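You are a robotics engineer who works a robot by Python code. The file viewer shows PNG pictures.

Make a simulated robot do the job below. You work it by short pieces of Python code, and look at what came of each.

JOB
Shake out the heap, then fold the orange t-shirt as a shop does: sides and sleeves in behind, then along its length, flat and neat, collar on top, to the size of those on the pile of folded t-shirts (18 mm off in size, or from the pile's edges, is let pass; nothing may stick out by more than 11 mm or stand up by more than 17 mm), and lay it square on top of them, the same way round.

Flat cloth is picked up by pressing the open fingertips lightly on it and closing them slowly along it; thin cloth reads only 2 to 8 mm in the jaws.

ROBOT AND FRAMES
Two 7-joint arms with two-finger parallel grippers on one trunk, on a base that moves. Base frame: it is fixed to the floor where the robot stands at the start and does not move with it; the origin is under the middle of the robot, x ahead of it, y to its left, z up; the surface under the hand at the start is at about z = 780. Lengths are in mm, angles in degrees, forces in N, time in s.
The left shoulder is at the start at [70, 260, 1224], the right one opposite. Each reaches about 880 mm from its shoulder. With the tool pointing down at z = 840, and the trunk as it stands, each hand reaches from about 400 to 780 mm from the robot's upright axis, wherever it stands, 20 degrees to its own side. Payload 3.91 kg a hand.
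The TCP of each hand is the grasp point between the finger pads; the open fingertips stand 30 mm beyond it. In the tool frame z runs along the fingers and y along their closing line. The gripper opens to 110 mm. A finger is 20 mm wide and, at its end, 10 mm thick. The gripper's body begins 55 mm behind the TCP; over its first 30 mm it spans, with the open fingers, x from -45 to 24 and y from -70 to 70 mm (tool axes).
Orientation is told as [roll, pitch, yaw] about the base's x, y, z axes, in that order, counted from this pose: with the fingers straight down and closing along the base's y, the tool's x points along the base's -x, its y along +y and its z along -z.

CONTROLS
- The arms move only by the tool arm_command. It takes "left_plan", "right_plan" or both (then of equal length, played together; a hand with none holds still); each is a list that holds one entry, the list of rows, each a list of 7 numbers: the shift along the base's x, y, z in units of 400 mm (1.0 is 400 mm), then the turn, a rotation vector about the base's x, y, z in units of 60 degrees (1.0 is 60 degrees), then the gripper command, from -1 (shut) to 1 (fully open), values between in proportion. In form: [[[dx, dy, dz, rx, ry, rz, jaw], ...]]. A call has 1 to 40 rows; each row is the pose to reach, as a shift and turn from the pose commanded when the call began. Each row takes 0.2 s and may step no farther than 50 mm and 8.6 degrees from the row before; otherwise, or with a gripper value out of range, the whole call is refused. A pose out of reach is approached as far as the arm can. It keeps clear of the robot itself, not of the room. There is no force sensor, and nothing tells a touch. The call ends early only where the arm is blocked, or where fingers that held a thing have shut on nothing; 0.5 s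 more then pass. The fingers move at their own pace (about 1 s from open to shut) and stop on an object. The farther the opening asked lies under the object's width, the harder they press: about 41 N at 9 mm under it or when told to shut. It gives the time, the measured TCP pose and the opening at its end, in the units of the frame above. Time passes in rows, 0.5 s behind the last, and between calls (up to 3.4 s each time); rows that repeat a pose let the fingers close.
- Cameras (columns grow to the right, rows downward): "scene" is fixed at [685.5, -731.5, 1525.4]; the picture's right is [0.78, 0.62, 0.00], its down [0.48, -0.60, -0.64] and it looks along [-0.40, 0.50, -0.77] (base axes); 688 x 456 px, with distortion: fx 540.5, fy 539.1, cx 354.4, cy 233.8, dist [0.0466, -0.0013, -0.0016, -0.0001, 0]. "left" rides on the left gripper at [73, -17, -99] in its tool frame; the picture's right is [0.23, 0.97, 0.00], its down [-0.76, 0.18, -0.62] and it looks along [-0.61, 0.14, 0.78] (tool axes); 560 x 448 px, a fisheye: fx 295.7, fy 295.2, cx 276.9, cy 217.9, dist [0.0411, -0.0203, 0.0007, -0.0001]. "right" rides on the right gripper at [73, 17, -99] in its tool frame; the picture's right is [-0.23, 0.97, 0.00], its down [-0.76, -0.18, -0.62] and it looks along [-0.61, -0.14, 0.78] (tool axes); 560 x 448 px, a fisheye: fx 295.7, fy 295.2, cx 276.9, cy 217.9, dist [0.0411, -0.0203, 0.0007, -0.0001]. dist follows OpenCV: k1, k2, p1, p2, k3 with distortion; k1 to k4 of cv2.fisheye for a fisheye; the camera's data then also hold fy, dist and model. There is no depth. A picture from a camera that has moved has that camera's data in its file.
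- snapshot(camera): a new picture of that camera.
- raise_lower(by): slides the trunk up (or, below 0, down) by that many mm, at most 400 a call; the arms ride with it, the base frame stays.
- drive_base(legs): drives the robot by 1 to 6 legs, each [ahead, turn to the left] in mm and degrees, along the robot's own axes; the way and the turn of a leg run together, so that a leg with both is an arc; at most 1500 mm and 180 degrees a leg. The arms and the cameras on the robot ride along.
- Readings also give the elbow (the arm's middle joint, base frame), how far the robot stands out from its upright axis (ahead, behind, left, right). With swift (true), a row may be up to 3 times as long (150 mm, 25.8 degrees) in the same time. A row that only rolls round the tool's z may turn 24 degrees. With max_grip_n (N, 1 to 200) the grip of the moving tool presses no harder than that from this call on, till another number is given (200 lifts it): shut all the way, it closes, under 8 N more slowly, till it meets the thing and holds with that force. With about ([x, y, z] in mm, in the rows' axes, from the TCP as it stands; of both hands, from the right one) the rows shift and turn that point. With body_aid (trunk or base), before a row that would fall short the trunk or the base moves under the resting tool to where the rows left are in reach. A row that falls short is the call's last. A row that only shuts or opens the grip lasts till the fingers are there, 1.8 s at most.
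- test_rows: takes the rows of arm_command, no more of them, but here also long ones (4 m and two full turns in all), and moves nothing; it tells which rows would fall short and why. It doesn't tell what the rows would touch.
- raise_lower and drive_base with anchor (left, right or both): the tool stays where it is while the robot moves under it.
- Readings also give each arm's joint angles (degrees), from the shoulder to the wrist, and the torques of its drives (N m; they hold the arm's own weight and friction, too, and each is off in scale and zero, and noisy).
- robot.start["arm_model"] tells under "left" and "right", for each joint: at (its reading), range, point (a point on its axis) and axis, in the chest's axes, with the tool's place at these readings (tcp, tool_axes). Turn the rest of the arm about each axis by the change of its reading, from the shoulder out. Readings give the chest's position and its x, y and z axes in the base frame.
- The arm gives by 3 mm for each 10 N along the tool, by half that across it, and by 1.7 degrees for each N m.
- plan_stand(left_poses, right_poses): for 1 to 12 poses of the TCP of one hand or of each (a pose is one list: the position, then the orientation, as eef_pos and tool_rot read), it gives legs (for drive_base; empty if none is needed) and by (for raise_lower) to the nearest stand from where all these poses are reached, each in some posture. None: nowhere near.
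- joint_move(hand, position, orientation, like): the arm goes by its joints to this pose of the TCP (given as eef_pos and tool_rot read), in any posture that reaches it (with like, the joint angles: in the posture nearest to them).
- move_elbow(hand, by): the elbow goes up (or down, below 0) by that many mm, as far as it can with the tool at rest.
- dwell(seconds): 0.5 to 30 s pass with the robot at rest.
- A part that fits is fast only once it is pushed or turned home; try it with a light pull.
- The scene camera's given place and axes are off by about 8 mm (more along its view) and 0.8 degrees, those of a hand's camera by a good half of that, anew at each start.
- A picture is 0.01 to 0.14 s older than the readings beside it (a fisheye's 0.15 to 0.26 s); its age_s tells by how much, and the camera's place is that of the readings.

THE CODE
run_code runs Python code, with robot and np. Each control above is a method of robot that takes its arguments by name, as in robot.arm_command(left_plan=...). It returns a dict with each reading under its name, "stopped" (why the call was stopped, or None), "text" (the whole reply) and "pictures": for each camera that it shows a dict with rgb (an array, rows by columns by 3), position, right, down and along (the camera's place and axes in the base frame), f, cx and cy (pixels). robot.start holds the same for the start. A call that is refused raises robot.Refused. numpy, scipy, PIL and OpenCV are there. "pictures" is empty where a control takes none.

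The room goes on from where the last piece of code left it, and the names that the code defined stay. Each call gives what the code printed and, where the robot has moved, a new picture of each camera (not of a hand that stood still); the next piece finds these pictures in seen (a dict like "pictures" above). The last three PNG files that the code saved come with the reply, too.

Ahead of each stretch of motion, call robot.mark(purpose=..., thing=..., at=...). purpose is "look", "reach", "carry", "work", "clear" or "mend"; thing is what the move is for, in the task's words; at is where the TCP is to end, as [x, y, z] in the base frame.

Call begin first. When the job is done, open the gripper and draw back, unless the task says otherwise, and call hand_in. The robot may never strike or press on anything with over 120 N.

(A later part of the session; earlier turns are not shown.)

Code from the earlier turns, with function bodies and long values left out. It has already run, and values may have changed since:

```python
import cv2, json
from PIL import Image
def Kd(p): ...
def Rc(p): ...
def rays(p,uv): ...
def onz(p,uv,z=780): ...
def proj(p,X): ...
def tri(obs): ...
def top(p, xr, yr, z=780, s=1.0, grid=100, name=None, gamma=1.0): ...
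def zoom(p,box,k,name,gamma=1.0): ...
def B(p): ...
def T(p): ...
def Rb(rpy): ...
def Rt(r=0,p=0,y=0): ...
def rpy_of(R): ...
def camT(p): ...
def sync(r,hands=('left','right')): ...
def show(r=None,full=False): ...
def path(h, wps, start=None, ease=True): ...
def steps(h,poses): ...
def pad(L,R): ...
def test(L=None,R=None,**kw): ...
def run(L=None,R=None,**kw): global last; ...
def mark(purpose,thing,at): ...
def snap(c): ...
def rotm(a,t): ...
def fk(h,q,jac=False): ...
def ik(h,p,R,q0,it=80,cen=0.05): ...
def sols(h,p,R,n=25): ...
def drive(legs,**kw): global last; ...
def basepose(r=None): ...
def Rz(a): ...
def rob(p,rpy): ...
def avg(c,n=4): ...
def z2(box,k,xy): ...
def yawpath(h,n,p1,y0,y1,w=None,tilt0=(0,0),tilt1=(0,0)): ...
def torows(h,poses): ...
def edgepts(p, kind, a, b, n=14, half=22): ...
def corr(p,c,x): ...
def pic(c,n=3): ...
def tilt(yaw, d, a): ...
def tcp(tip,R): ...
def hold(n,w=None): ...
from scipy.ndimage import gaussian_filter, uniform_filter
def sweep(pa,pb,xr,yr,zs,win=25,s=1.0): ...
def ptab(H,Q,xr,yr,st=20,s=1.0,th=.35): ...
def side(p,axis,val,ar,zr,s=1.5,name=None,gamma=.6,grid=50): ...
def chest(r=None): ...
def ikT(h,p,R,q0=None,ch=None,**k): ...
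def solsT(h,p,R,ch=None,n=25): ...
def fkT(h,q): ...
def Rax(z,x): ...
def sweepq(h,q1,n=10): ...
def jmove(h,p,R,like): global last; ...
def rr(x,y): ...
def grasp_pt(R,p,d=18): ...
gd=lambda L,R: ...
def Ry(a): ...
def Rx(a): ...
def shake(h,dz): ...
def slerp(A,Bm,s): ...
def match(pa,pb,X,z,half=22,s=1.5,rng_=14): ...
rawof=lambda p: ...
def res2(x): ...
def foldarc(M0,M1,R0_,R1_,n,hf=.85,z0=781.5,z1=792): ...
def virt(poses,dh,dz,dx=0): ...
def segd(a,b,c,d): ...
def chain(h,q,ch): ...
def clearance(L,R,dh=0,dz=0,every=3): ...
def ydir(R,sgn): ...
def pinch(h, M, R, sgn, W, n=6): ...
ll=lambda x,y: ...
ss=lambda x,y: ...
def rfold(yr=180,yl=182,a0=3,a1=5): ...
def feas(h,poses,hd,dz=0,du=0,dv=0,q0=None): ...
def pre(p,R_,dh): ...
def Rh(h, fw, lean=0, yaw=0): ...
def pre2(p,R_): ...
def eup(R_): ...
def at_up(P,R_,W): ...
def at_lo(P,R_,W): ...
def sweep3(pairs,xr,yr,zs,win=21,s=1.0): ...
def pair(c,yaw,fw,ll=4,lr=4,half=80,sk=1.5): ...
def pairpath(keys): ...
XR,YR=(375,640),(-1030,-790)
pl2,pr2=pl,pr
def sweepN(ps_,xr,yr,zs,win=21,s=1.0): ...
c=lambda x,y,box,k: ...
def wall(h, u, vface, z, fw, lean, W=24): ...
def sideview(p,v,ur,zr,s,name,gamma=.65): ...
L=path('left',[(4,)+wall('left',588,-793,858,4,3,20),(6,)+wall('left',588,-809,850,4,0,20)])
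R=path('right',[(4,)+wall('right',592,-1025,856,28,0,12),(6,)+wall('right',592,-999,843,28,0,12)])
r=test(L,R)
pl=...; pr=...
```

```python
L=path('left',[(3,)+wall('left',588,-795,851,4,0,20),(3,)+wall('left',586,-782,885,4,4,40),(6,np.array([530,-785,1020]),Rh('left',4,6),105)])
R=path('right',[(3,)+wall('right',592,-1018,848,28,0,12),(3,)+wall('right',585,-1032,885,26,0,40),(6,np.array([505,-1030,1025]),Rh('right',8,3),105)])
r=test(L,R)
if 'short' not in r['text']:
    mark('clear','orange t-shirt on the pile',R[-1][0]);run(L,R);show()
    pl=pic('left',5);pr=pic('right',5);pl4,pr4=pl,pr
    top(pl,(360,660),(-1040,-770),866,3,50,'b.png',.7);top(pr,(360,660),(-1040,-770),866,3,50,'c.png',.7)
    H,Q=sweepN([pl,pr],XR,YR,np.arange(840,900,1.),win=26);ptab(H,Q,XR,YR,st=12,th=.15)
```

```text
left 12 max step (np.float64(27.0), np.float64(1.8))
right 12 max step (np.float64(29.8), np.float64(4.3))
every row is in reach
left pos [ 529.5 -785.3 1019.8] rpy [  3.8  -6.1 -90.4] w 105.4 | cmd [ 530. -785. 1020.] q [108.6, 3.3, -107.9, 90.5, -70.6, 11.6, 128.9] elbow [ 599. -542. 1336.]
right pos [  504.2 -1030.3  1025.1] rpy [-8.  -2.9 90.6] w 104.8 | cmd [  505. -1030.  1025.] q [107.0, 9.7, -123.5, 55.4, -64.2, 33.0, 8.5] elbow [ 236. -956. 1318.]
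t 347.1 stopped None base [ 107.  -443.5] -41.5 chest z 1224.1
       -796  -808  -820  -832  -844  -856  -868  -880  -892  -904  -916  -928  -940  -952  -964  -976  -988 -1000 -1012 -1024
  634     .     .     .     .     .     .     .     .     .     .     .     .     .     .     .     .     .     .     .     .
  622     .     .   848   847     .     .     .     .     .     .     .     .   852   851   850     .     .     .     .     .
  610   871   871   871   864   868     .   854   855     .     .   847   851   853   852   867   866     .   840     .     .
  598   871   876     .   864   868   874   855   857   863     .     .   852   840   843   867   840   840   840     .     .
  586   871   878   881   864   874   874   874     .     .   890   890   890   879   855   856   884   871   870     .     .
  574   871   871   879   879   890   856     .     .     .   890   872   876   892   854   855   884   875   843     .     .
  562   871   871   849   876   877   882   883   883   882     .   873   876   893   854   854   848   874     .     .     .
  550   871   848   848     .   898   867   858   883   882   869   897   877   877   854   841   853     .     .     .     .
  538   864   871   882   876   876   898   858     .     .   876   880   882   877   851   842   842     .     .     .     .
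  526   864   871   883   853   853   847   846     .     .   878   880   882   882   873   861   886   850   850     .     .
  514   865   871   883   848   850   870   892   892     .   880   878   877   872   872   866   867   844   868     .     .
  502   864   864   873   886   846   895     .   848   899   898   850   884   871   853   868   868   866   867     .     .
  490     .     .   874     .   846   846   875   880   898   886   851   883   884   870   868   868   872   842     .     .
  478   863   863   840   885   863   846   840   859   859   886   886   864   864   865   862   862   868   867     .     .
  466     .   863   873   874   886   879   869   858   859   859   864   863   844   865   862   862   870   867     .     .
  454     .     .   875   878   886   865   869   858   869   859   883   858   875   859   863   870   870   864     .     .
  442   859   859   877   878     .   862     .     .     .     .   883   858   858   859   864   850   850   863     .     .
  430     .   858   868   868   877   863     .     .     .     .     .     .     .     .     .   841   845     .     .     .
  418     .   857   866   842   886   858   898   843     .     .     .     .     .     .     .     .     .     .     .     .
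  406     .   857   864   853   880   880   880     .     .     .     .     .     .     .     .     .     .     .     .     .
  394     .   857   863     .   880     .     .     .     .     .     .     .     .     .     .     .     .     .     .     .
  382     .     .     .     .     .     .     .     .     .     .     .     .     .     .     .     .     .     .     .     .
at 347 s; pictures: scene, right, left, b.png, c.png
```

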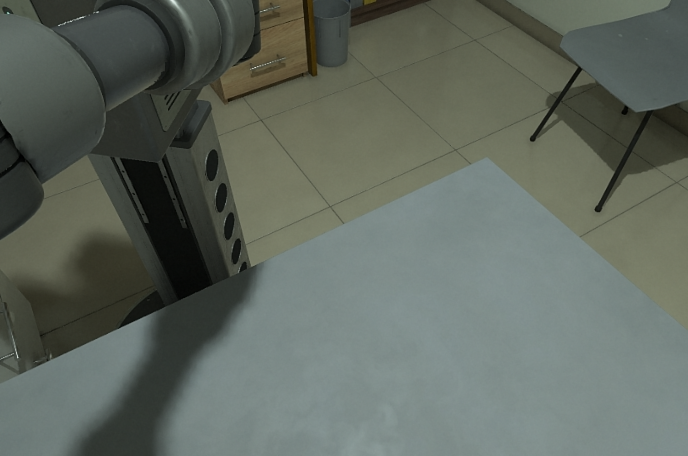

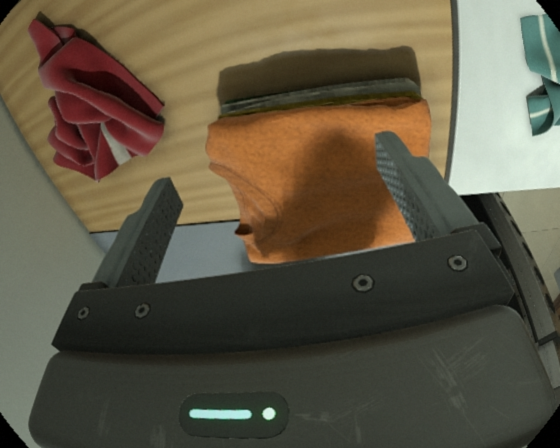

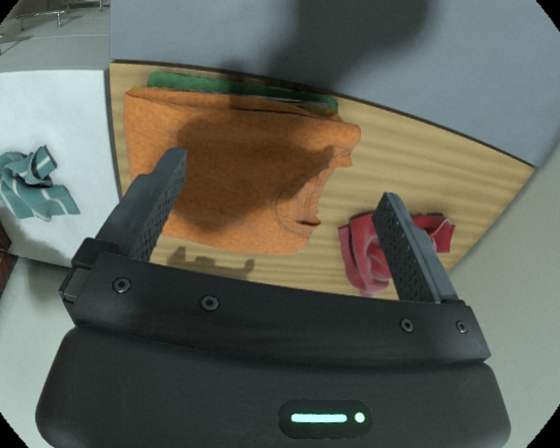

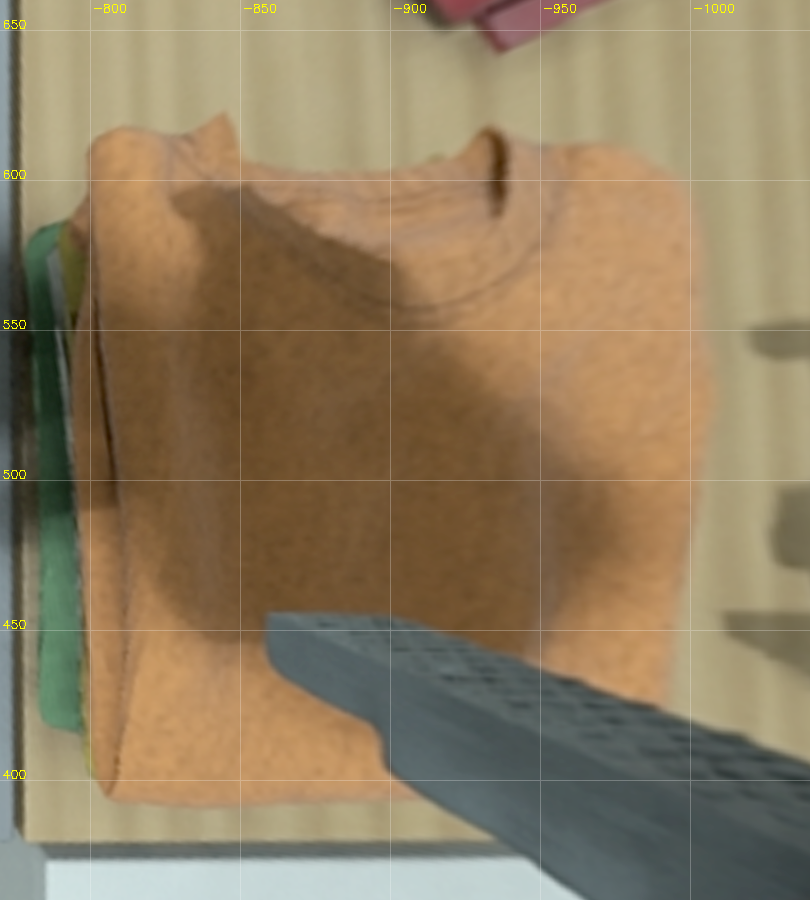

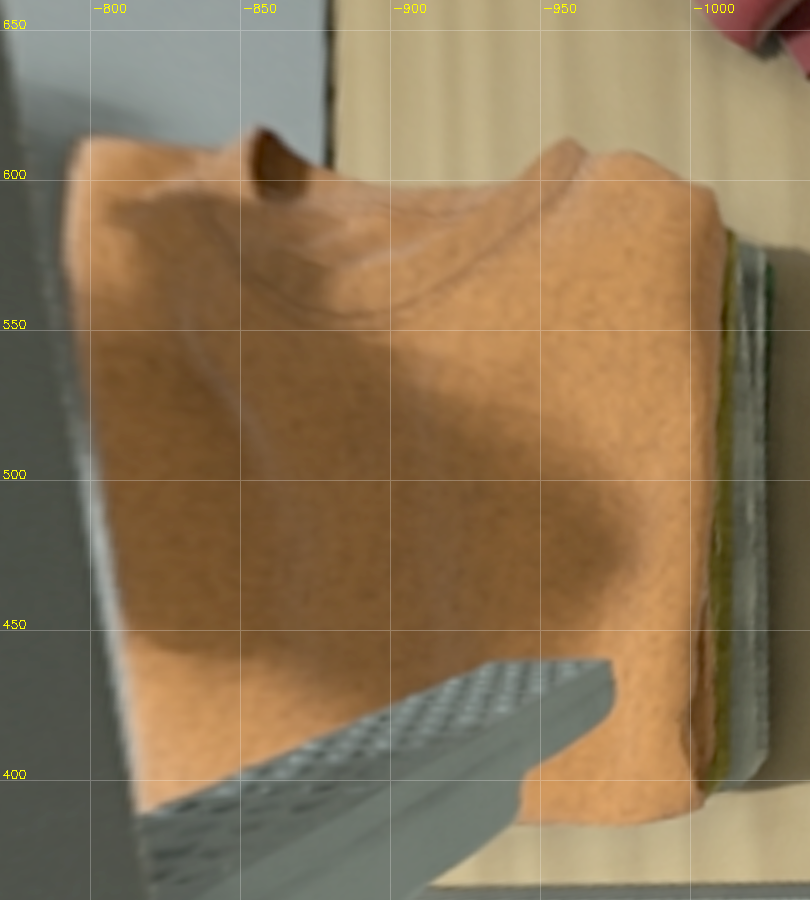

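```python
L=path('left',[(4,np.array([475,-785,1020]),None,None)]);R=path('right',[(4,np.array([450,-1030,1025]),None,None)])
r=test(L,R)
if 'short' not in r['text']:
    mark('look','top of the orange t-shirt on the pile',R[-1][0]);run(L,R);show()
    pl=pic('left',6);pr=pic('right',6);pl5,pr5=pl,pr
    zs=np.arange(840,900,1.)
    H1,Q1=sweepN([pl4,pl5],XR,YR,zs,win=22);ptab(H1,Q1,XR,YR,st=12,th=.25)
    H2,Q2=sweepN([pr4,pr5],XR,YR,zs,win=22);ptab(H2,Q2,XR,YR,st=12,th=.25)
```

```text
left 4 max step (np.float64(18.9), np.float64(0.0))
right 4 max step (np.float64(18.9), np.float64(0.0))
every row is in reach
left pos [ 474.8 -785.8 1019.9] rpy [  3.9  -6.  -90.4] w 105.4 | cmd [ 475. -785. 1020.] q [111.0, -1.3, -108.1, 95.9, -68.3, 11.9, 139.0] elbow [ 574. -560. 1349.]
right pos [  449.5 -1030.8  1024.5] rpy [-8.1 -2.9 90.6] w 104.8 | cmd [  450. -1030.  1025.] q [109.2, 20.7, -118.9, 73.2, -64.9, 24.6, 13.2] elbow [ 176. -997. 1329.]
t 348.3 stopped None base [ 107.  -443.5] -41.5 chest z 1223.0
       -796  -808  -820  -832  -844  -856  -868  -880  -892  -904  -916  -928  -940  -952  -964  -976  -988 -1000 -1012 -1024
  634     .     .     .     .     .   840     .     .     .     .     .     .     .     .     .     .     .     .     .     .
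  622     .   856   856   851   847   848     .     .     .     .     .     .   840   840   840   840   849     .     .     .
  610   865   862   860   854   845     .     .     .   842   840   840   840   841   849   846   855   855   853   850     .
  598   869   864   862     .     .     .     .     .   846   843   841   841   866   860   857   858   859   859   854   849
  586   881   864   840     .     .   861     .   857   856   894   888   874   868   864   862   861   863   862   858     .
  574   886   866   862   862   867   865   863   863   862   865   869   868   867   866   865   866   865   863   860     .
  562   886   861   862   854     .   867   867   866   865   867   868   868   868   867   866   867   866   864   858     .
  550   872   844   840   862     .   867   868   867   866   867   867   868   868   867   866   864   863   861   858   852
  538   877   850   840     .   867   861     .     .   865   861   858   869   866   863   864   862   861   861   858   854
  526   869   844   840   859   855   852   850     .     .   862   857   857   865   861   858   861   859   858   858   854
  514   872   845   861   861   855   852   855   850     .   862   858   857   857   859   854   859   858   858   857   854
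  502   874   861   861   860   854   851   852   853   851     .   859   860   858   857   853   856   856   858   855   850
  490   888   868   864   862   857   851   849   857   853   849     .   862   859   858   854   852   859   858   856     .
  478   876   844   899   864   857   849   851   851   853   852   847   854   857   854   854   855   859   856   854   847
  466     .     .     .     .   857   851   851   853   854   852   848   855   854   853   851   859   856   856   853     .
  454   894     .     .     .     .     .   851   849   854   852   852   853   859   855   848   860   857   856   852     .
  442   895     .     .     .   883     .     .     .     .     .     .   861   860   854   846   858   857   855   850     .
  430   887   849   840   861   858   851   848   848     .     .     .     .     .     .     .     .   864   855   849     .
  418   886   869   855   854   856   852   851   850   852     .     .     .     .     .     .     .     .     .     .     .
  406   882   859   843   840   857   855   852   850   851   849     .     .     .     .     .     .     .     .     .     .
  394     .   854   844   840   855   855   852   848   847     .     .     .     .     .     .     .     .     .     .     .
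  382     .     .   844   840     .     .     .     .     .     .     .     .     .     .     .     .     .     .     .     .
       -796  -808  -820  -832  -844  -856  -868  -880  -892  -904  -916  -928  -940  -952  -964  -976  -988 -1000 -1012 -1024
  634     .     .     .   840     .     .     .     .     .     .     .     .     .     .     .     .     .     .     .     .
  622   847   849   840   842   847   840     .     .     .     .     .   840   840   841   845     .     .     .     .     .
  610   861   851   856   857   847   845   844   840   840   840   842   846   848   848   852   854   852   847     .     .
  598   864   872   856   861   868   868   876   847   846   848   848   852   855   854   856   858   857   852     .     .
  586   866   874   883   864   871   878   858   858   856   856   858   858   859   859   861   863   859   854     .     .
  574   866   874   886   867   870   875   884   864   863   863   863   864   864   864   864   864   861   857   859     .
  562   867   874   886   866   869   874   882   870   869   867   864   865   867   867   864   864   862   860   865     .
  550     .     .   886   896   871   873   873   874   874   868   868   867   867   865   865   866   862   863   871     .
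  538   844   848   855     .     .     .     .   874   863   868   872   867   865   865   863   863   861   861   879   895
  526     .     .   860   864   870   868     .     .     .     .   857   862   862   862   859   860   858   863   897   897
  514     .     .   862   863   861   867   878     .     .   857   863   864   860   860   856   858   859   861   897   897
  502     .   855   860   862   862   869   876   891     .   855   862   864   861   857   856   858   857   862   887   898
  490     .     .   862   862   862   857   861   862   865     .   859   861   861   858   855   857   858   862   895   899
  478     .     .   865   865   860   861   859   860   860     .     .   859   861   861   851   853   859   866   899   899
  466     .     .     .   865   865   862   857   857   855   860   864   858   861   863   852   856   859   866   899   899
  454     .     .   868   865   855   859   863   861   858   861   859   864   861   862   853   859   860   870   899   899
  442     .     .   872     .     .   859     .   858   858   860   859   867     .     .   849   858   862   865   899     .
  430     .     .   866   872   858     .     .   860   856   860     .     .     .     .   845   857   860   863   899     .
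  418   841   857   864     .   859   859     .     .     .     .     .     .     .     .     .   840   858   863   898     .
  406     .     .     .     .   860     .     .     .     .     .     .     .     .   863   860   840   861   866   888     .
  394     .     .     .     .     .     .     .     .     .     .     .     .     .   861   862   840   849   856     .     .
  382     .     .     .     .     .     .     .     .     .     .     .     .     .     .   862     .   851     .     .     .
at 348 s; pictures: scene, right, left
```

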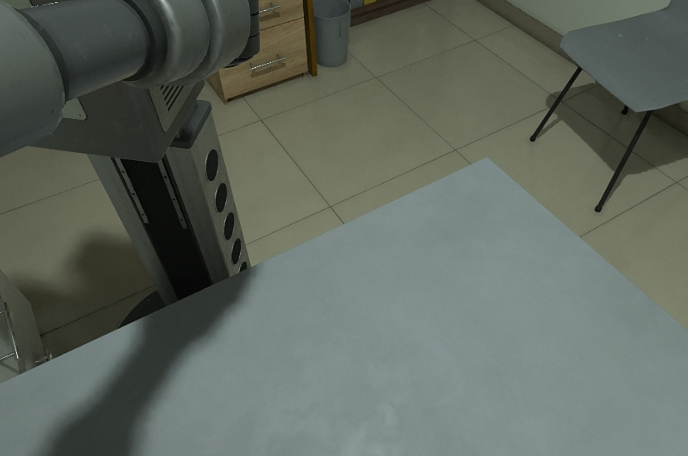

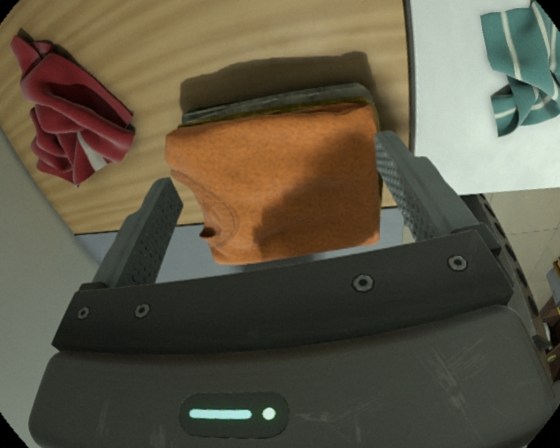

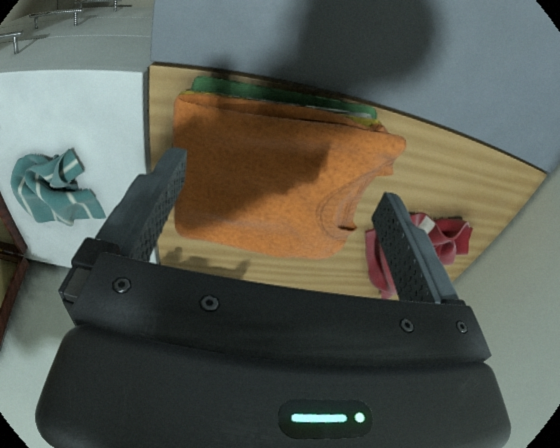

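```python
def omask(p):
    rgb=cv2.GaussianBlur(p['rgb'],(0,0),.6).astype(float)
    return ((rgb[...,0]>1.5*rgb[...,2]+5)&(rgb[...,0]>1.25*rgb[...,1])&(rgb[...,1]>1.2*rgb[...,2])).astype(np.float32)
# visual hull from the views taken since the squaring
us=np.arange(370,645,1.);vs=np.arange(-785,-1030,-1.);zs=np.arange(839,895,1.)
U,V,Z=np.meshgrid(us,vs,zs,indexing='ij');X=np.c_[U.ravel(),V.ravel(),Z.ravel()];ok=np.ones(len(X),bool)
for p_ in(pl4,pl5,pr4,pr5):
    m=omask(p_);rgb=p_['rgb'].astype(float)
    uv=proj(p_,X).astype(np.float32)
    from scipy.ndimage import map_coordinates
    fing=np.zeros(m.shape,np.uint8)
    if p_ is pl4 or p_ is pl5: polys=[[(166,146),(189,146),(188,185),(150,262),(75,250),(135,172)],[(370,215),(386,190),(402,193),(465,305),(398,303)],[(75,250),(560,310),(560,448),(0,448)]]
    else: polys=[[(372,130),(396,128),(485,228),(415,245),(372,165)],[(150,178),(170,175),(186,208),(155,286),(95,290)],[(60,290),(480,222),(560,448),(0,448)]]
    for q in polys: cv2.fillPoly(fing,[np.array(q,np.int32)],1)
    mm=np.maximum(m,fing);ok&=map_coordinates(mm,[uv[:,1],uv[:,0]],order=1,cval=1)>.5
ok=ok.reshape(U.shape)
for u in range(390,630,15):
    s=ok[int(u-370)];row=[]
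    for z in(845,852,860,866,872,878):
        j=np.where(s[:,int(z-839)])[0];row.append('%d:%d..%d(%d)'%(z,vs[j[0]],vs[j[-1]],j[-1]-j[0]) if len(j) else '-')
    print(u,' '.join(row))
top(pl5,(360,660),(-1040,-770),862,3,50,'b.png',.7);top(pr5,(360,660),(-1040,-770),862,3,50,'c.png',.7)
```

```text
390 845:-812..-997(185) 852:-811..-999(188) 860:-821..-987(166) 866:-910..-976(66) 872:-909..-941(32) 878:-907..-943(36)
405 845:-809..-1001(192) 852:-807..-1003(196) 860:-804..-1000(196) 866:-802..-992(190) 872:-799..-985(186) 878:-798..-978(180)
420 845:-808..-1001(193) 852:-806..-1003(197) 860:-803..-1000(197) 866:-800..-992(192) 872:-798..-985(187) 878:-796..-978(182)
435 845:-808..-1001(193) 852:-805..-1003(198) 860:-802..-999(197) 866:-800..-992(192) 872:-797..-985(188) 878:-794..-978(184)
450 845:-807..-999(192) 852:-804..-1002(198) 860:-801..-1002(201) 866:-799..-995(196) 872:-796..-988(192) 878:-794..-979(185)
465 845:-807..-999(192) 852:-804..-1001(197) 860:-801..-1005(204) 866:-798..-998(200) 872:-796..-990(194) 878:-794..-982(188)
480 845:-806..-1000(194) 852:-804..-1002(198) 860:-800..-1006(206) 866:-797..-1001(204) 872:-795..-992(197) 878:-792..-984(192)
495 845:-805..-1000(195) 852:-802..-1003(201) 860:-799..-1006(207) 866:-796..-1002(206) 872:-794..-995(201) 878:-792..-987(195)
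510 845:-803..-1001(198) 852:-800..-1004(204) 860:-797..-1007(210) 866:-795..-1005(210) 872:-792..-998(206) 878:-790..-990(200)
525 845:-802..-1001(199) 852:-800..-1004(204) 860:-797..-1008(211) 866:-794..-1008(214) 872:-792..-1000(208) 878:-789..-992(203)
540 845:-802..-1003(201) 852:-800..-1006(206) 860:-797..-1008(211) 866:-795..-1006(211) 872:-793..-998(205) 878:-791..-989(198)
555 845:-804..-1004(200) 852:-802..-1006(204) 860:-800..-1009(209) 866:-798..-1003(205) 872:-796..-995(199) 878:-794..-988(194)
570 845:-807..-1004(197) 852:-805..-1007(202) 860:-801..-1010(209) 866:-799..-1004(205) 872:-796..-996(200) 878:-793..-988(195)
585 845:-802..-1005(203) 852:-799..-1006(207) 860:-796..-1009(213) 866:-796..-1002(206) 872:-796..-994(198) 878:-795..-983(188)
600 845:-806..-1001(195) 852:-806..-1003(197) 860:-802..-999(197) 866:-799..-992(193) 872:-797..-976(179) 878:-795..-841(46)
615 845:-808..-982(174) 852:-806..-980(174) 860:-804..-852(48) - - -
at 348 s; pictures: b.png, c.png
```

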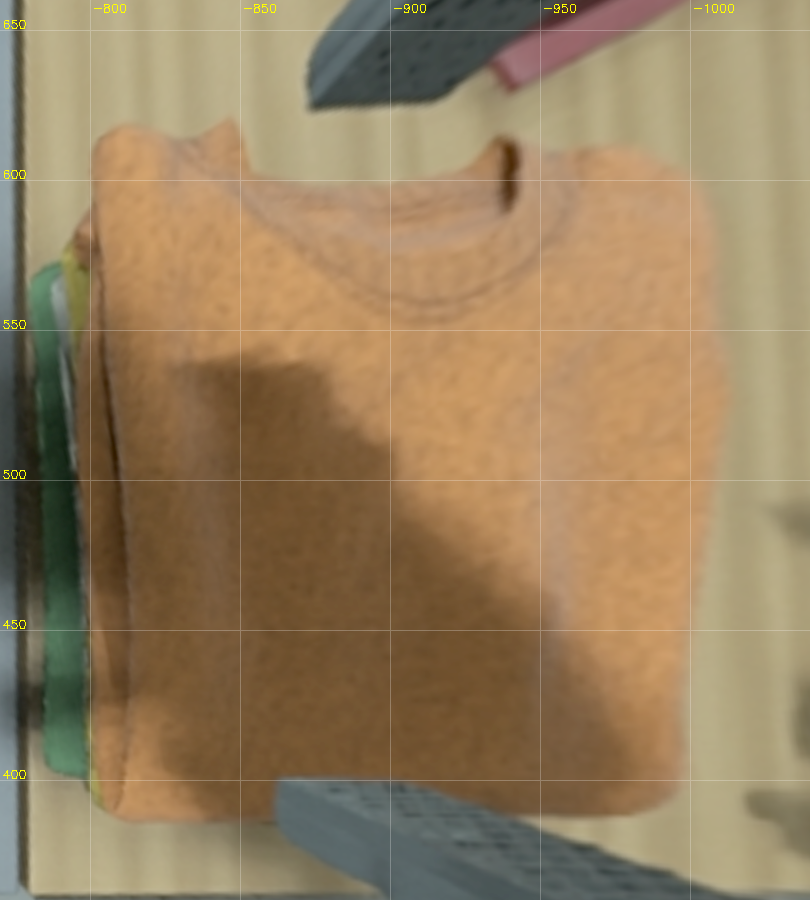

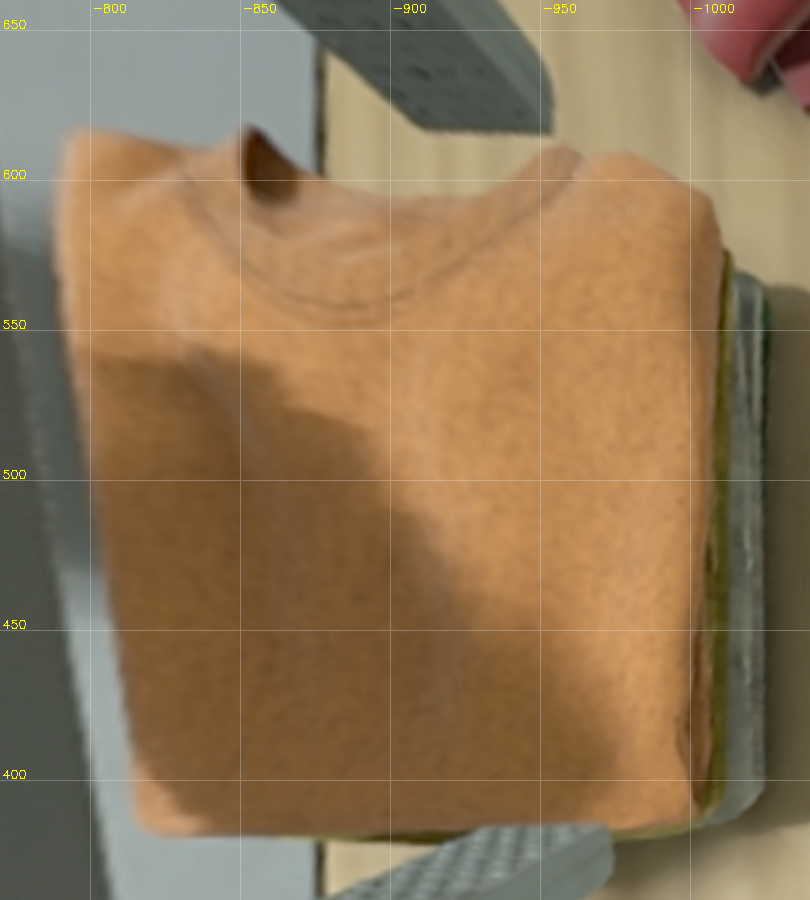

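```python
def vol(pa,pb,xr,yr,zs,win,lo=1.3,hi=3.5):
    out=[]
    for z in zs:
        ims=[]
        for p in(pa,pb):
            rgb=top(p,xr,yr,z,1,0).astype(float);m=((rgb[...,0]>1.5*rgb[...,2]+5)&(rgb[...,0]>1.25*rgb[...,1])&(rgb[...,1]>1.2*rgb[...,2])).astype(np.uint8)
            m=cv2.erode(m,np.ones((5,5),np.uint8)).astype(float)
            a=np.log(rgb.mean(2)+10);g=lambda x,sg:gaussian_filter(x*m,sg)/(gaussian_filter(m,sg)+1e-6)
            d=g(a,lo)-g(a,hi);d=d/np.sqrt(g(d*d,4)+1e-5);ims.append((d*m,m))
        (a,ma),(b,mb)=ims;out.append(gaussian_filter(a*b,win/3.5))
    return np.array(out)
zs=np.arange(840,895,1.)
Vw=sum(vol(a,b,XR,YR,zs,26) for a in(pl4,pl5) for b in(pr4,pr5))/4
Vs=(vol(pl4,pl5,XR,YR,zs,26)+vol(pr4,pr5,XR,YR,zs,26))/2
Hw=zs[Vw.argmax(0)];Hs=zs[Vs.argmax(0)];good=(Vw.max(0)>.22)&(Vs.max(0)>.3)
d=(Hw-Hs)[good];print('offset wide-short',np.percentile(d,[25,50,75]),good.sum())
k=int(round(np.median(d)));Vc=Vw+np.roll(Vs,k,0)*.8
Hc=zs[Vc.argmax(0)];Qc=Vc.max(0);ptab(Hc,Qc,XR,YR,st=12,th=.25)
print('top percentiles 5,25,50,75,95,99',np.percentile(Hc[Qc>.3],[5,25,50,75,95,99]))
im=cv2.applyColorMap(np.clip((Hc-845)*6,0,255).astype(np.uint8),cv2.COLORMAP_JET)[...,::-1].copy();im[Qc<.25]=0
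Image.fromarray(im).resize((im.shape[1]*3,im.shape[0]*3),Image.NEAREST).save('a.png')
```

```text
offset wide-short [-4.  5.  9.] 7091
       -796  -808  -820  -832  -844  -856  -868  -880  -892  -904  -916  -928  -940  -952  -964  -976  -988 -1000 -1012 -1024
  634     .     .     .     .     .     .     .     .     .     .     .     .     .     .     .     .     .     .     .     .
  622     .     .     .   845   846     .     .     .     .     .     .     .     .   850     .     .     .     .     .     .
  610     .   857   859   845   858     .     .     .     .     .   845   845   852   851   851   857   847     .     .     .
  598     .   875   860   866     .   872     .     .   856   852   851   851   861   854   866   867   848   864     .     .
  586     .   876     .   863   873   875     .   858   858   856   860   867   867   868   868   870   870   864     .     .
  574   871   871   878   876   875   877   869   867   867   867   871   875   873   871   875   874   874   868     .     .
  562     .   878   878   875   876   877   878   877   878   872   872   876   876   875   875   875   869   868     .     .
  550     .   848     .   862   875   867   879   880   868   869   873   877   877   876   869   874   869   868     .     .
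  538     .   855   862   869   870   868   869   877   870   870   874   876   871   872   873   868   867   866   864     .
  526     .   869   881   869   869   870   863   864   870     .   857   873   872   871   867   868   867   867   865     .
  514     .   861   870   866   869   869   858   863     .   866   858   871   864   864   865   867   867   867   857     .
  502     .   861   868   865   863   869   855   860   859   858   870   870   864   861   861   867   866   866   859     .
  490     .   859   867   866   863   862   861   860   853   859   870   870   864   861   861   862   865   866     .     .
  478     .     .   867   866   863   857   858   859   864   863   849   864   864   862   861   862   868   862     .     .
  466     .   857   867   872   863   862   858   858   859   859   858   863   864   865   862   862   862   862     .     .
  454     .   858   858     .     .   867   868   857   858   859   858   858   858   859   857   863   863   862     .     .
  442     .   857     .     .   861   862     .     .     .     .     .     .     .   859   856   864   862   861     .     .
  430     .   856   848   868   859   858     .     .     .     .     .     .     .     .     .   861   861   855     .     .
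  418     .   863   850   854   858   858   857     .     .     .     .     .     .     .     .   861   861   854     .     .
  406     .     .   851   853   864   863   856     .     .     .     .     .     .     .   868   865   861   862     .     .
  394     .     .   845     .   858   858     .     .     .     .     .     .     .     .     .     .     .     .     .     .
  382     .     .     .     .     .     .     .     .     .     .     .     .     .     .     .     .     .     .     .     .
top percentiles 5,25,50,75,95,99 [851. 860. 865. 870. 877. 879.]
at 348 s; pictures: a.png
```

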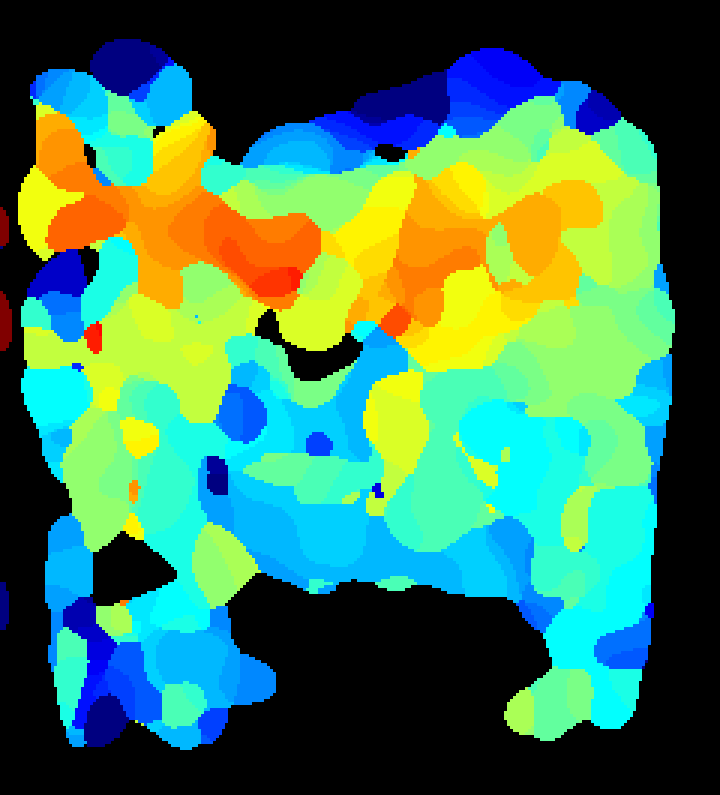

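```python
Rp=tilt(180,0,0)
L=path('left',[(15,[560,-905,935],Rp,76),(6,tcp([561,-907,852],Rp),Rp,76),hold(2)])
R=path('right',[(15,np.array([470,-1090,1000]),Rh('right',8,8),105),hold(8)])
r=test(L,R);clearance(L,R,every=4)
```

```text
left 23 max step (np.float64(16.0), np.float64(9.0))
right 23 max step (np.float64(6.8), np.float64(0.5))
left hand would fall short: row 14, 15, 16, 17, 18, 19, 20, 21, 22, 23 (row 14: joint 2, 3 at its end (1 is at the shoulder); short by 10.0 mm and 3.0 degrees; another posture of the arm reaches the last pose; with body_aid the robot looks for a place from which the rows are in reach)
0 min axis gap 246 [3, 3] [([111, -1, -108, 95, -68, 12, 137], np.float64(0.0)), ([108, 21, -117, 72, -67, 24, 12], np.float64(0.0))]
4 min axis gap 234 [3, 3] [([109, -4, -112, 85, -65, 16, 108], np.float64(0.0)), ([107, 20, -117, 66, -67, 27, 7], np.float64(0.0))]
8 min axis gap 219 [3, 3] [([106, -12, -122, 62, -62, 28, 61], np.float64(0.0)), ([104, 16, -120, 54, -68, 33, 0], np.float64(0.0))]
12 min axis gap 218 [3, 3] [([100, -23, -144, 37, -53, 50, 30], np.float64(14.8)), ([102, 12, -126, 42, -68, 41, -7], np.float64(0.0))]
16 min axis gap 214 [3, 3] [([94, -23, -147, 29, -46, 56, 30], np.float64(31.4)), ([102, 11, -127, 39, -67, 43, -8], np.float64(0.0))]
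20 min axis gap 205 [3, 3] [([89, -23, -147, 25, -40, 57, 34], np.float64(54.0)), ([102, 11, -127, 39, -67, 43, -8], np.float64(0.0))]
22 min axis gap 205 [3, 3] [([89, -23, -147, 25, -40, 57, 34], np.float64(54.0)), ([102, 11, -127, 39, -67, 43, -8], np.float64(0.0))]
at 348 s; pictures: scene
```

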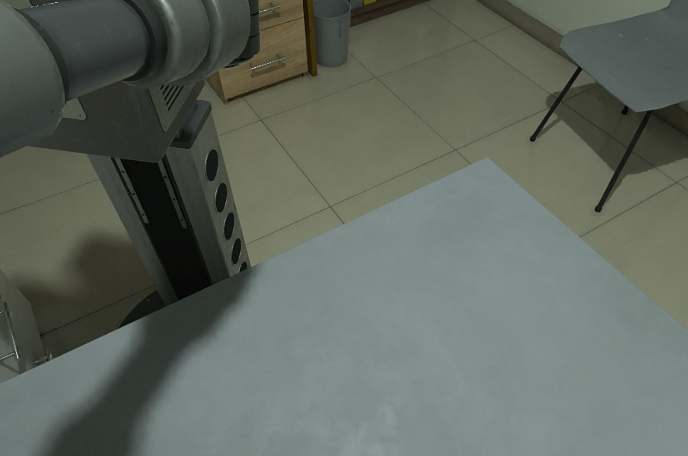

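```python
Rp=tilt(180,0,12)
R=path('right',[(16,tcp([561,-907,905],Rp),Rp,76),(6,tcp([561,-907,853],Rp),Rp,76),hold(2)])
L=path('left',[(16,np.array([530,-715,935]),Rh('left',4,25),105),hold(8)])
r=test(L,R);clearance(L,R,every=4)
if 'short' not in r['text']:
    mark('mend','ridge on the orange t-shirt on the pile',R[-1][0]);run(L[:16],R[:16])
    plS0=pic('left',5);prS0=pic('right',5)
    run(None,R[16:]);show()
    plS1=pic('left',5);prS1=pic('right',5)
    sideview(plS0,-806,(360,660),(790,930),4,'a.png');sideview(plS1,-806,(360,660),(790,930),4,'b.png');zoom(prS1,(60,20,480,300),3,'c.png',.65)
```

```text
left 24 max step (np.float64(11.5), np.float64(1.8))
right 24 max step (np.float64(16.6), np.float64(8.4))
every row is in reach
0 min axis gap 246 [3, 3] [([111, -1, -108, 96, -68, 11, 139], np.float64(0.0)), ([108, 21, -117, 73, -66, 24, 12], np.float64(0.0))]
4 min axis gap 233 [3, 3] [([108, 4, -108, 103, -66, 3, 140], np.float64(0.0)), ([107, 17, -117, 74, -64, 21, -3], np.float64(0.0))]
8 min axis gap 214 [3, 3] [([103, 12, -108, 112, -63, -10, 139], np.float64(0.0)), ([105, 11, -117, 73, -61, 18, -29], np.float64(0.0))]
12 min axis gap 198 [3, 3] [([97, 20, -107, 117, -61, -20, 134], np.float64(0.0)), ([101, 5, -117, 70, -58, 14, -54], np.float64(0.0))]
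16 min axis gap 193 [3, 3] [([94, 22, -105, 118, -61, -24, 132], np.float64(0.0)), ([97, 4, -115, 67, -58, 11, -64], np.float64(0.0))]
20 min axis gap 192 [3, 3] [([93, 23, -104, 118, -62, -24, 131], np.float64(0.0)), ([91, 3, -113, 63, -59, 6, -68], np.float64(0.0))]
23 min axis gap 192 [3, 3] [([92, 23, -103, 118, -62, -24, 131], np.float64(0.0)), ([90, 4, -110, 62, -61, 5, -70], np.float64(0.0))]
left pos [ 529.6 -715.3  935.3] rpy [  4.5 -25.  -91.9] w 105.4 | cmd [ 530. -715.  935.] q [99.4, 20.4, -113.9, 118.3, -52.7, -22.4, 133.2] elbow [ 672. -457. 1271.]
right pos [ 554.9 -907.2  884.7] rpy [ -0.3  12.1 180. ] w 74.3 | cmd [ 554.8 -907.   882.3] q [96.4, 0.9, -126.6, 66.6, -46.9, 14.0, -59.1] elbow [ 283. -921. 1247.]
t 353.6 stopped None base [ 106.9 -443.4] -41.5 chest z 1223.1
at 354 s; pictures: scene, right, left, a.png, b.png, c.png
```

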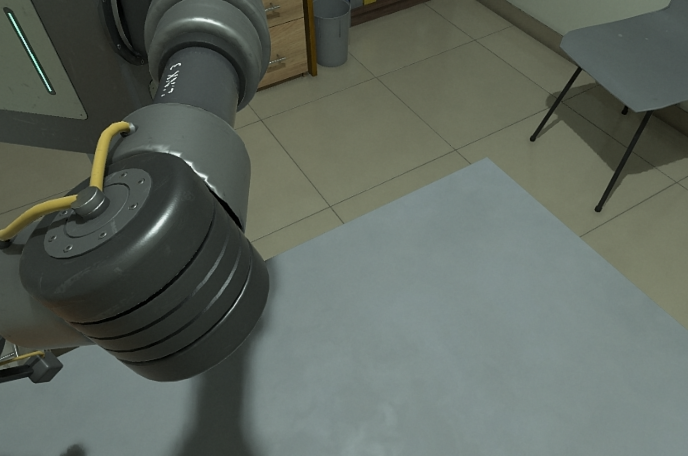

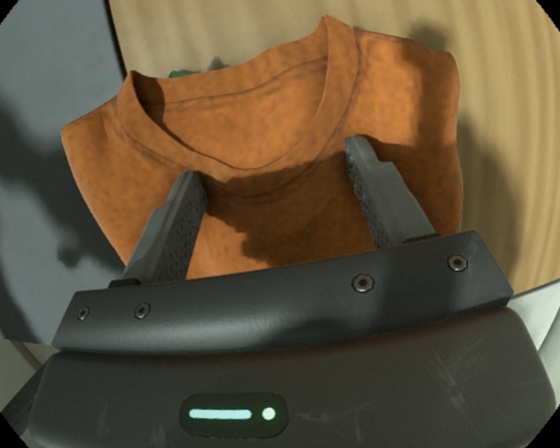

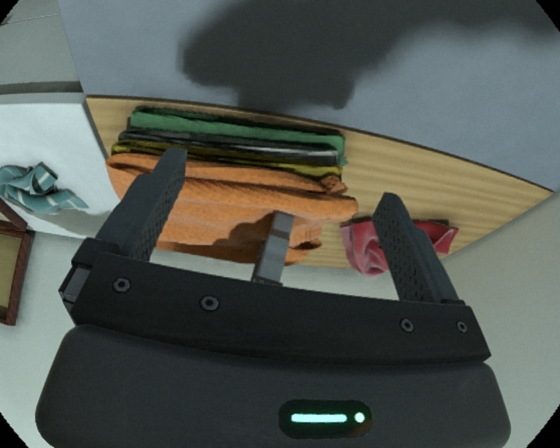

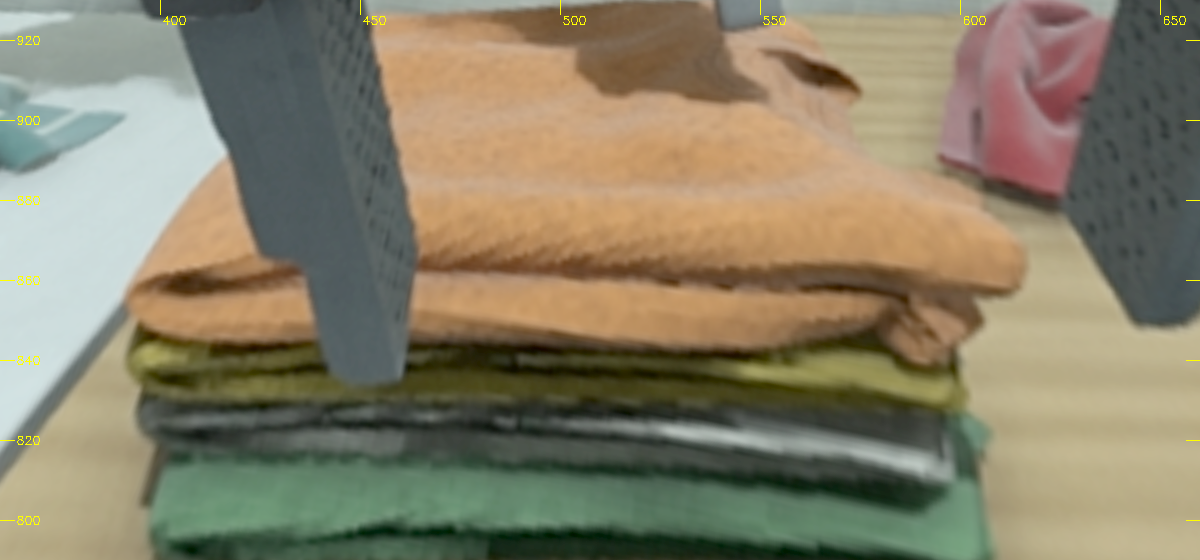

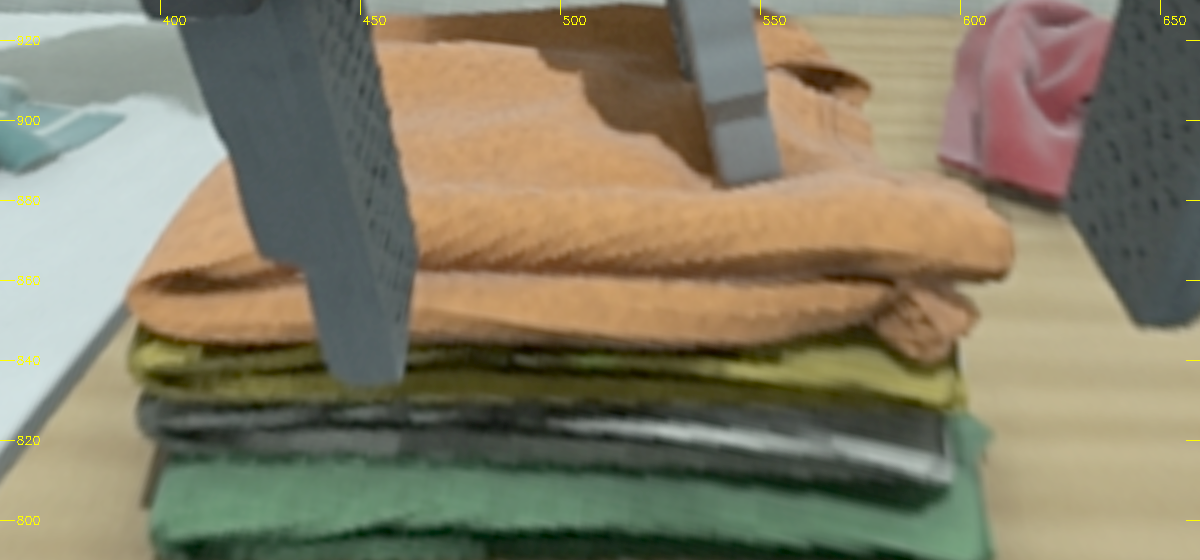

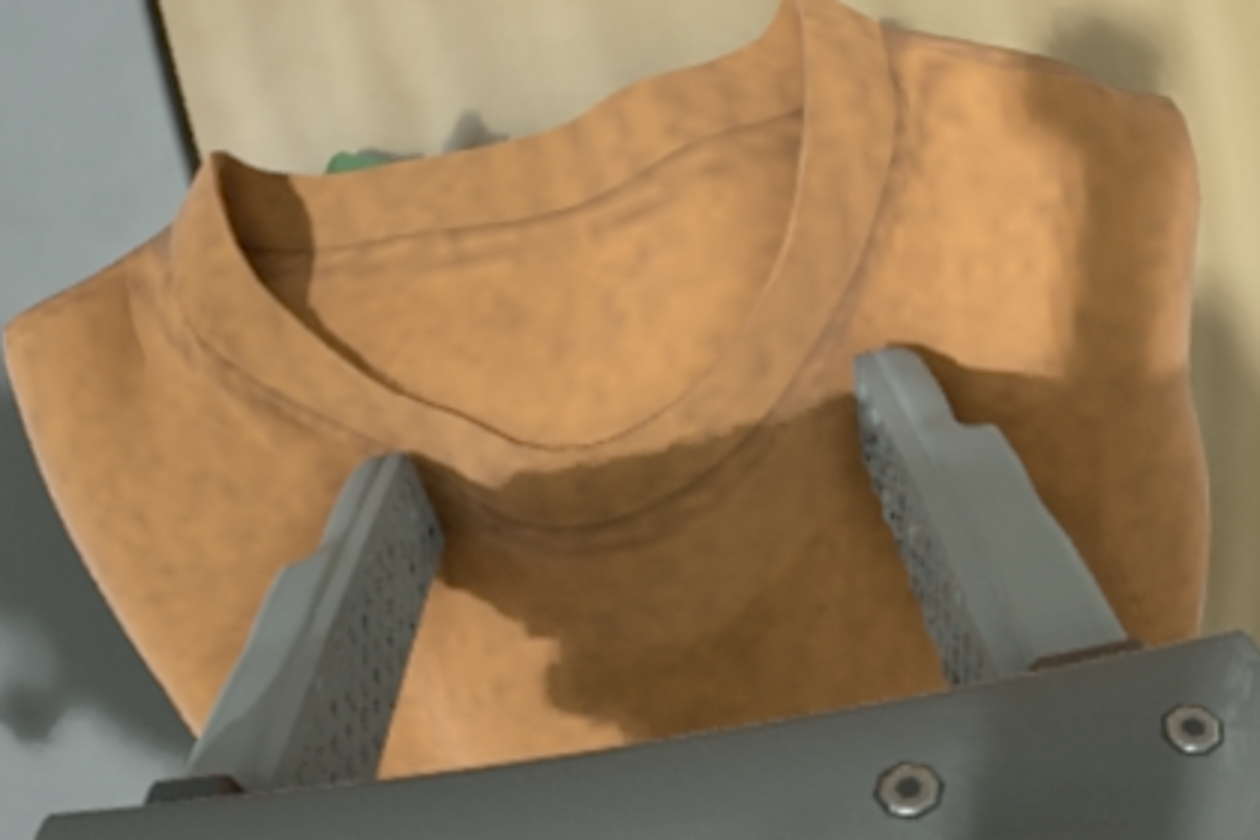

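```python
R=path('right',[(5,tcp([561,-907,905],Rp),Rp,76)])
mark('clear','orange t-shirt on the pile',R[-1][0]);run(None,R);show()
plS2=pic('left',5);prS2=pic('right',5)
sideview(plS2,-806,(360,660),(790,930),4,'a.png')
zoom(prS0,(100,60,460,290),3,'b.png',.65);zoom(prS2,(100,60,460,290),3,'c.png',.65)
```

```text
left pos [ 529.9 -715.5  935. ] rpy [  4.5 -24.9 -91.9] w 105.4 | cmd [ 530. -715.  935.] q [99.5, 20.4, -113.9, 118.4, -52.7, -22.4, 133.2] elbow [ 672. -457. 1271.]
right pos [ 554.5 -907.8  934.5] rpy [ -0.3  12.  180. ] w 74.5 | cmd [ 554.8 -907.   934.3] q [101.6, 2.2, -124.3, 70.0, -50.2, 16.3, -57.9] elbow [ 275. -925. 1282.]
t 355.1 stopped None base [ 107.  -443.5] -41.5 chest z 1223.0
at 355 s; pictures: scene, right, a.png, b.png, c.png
```

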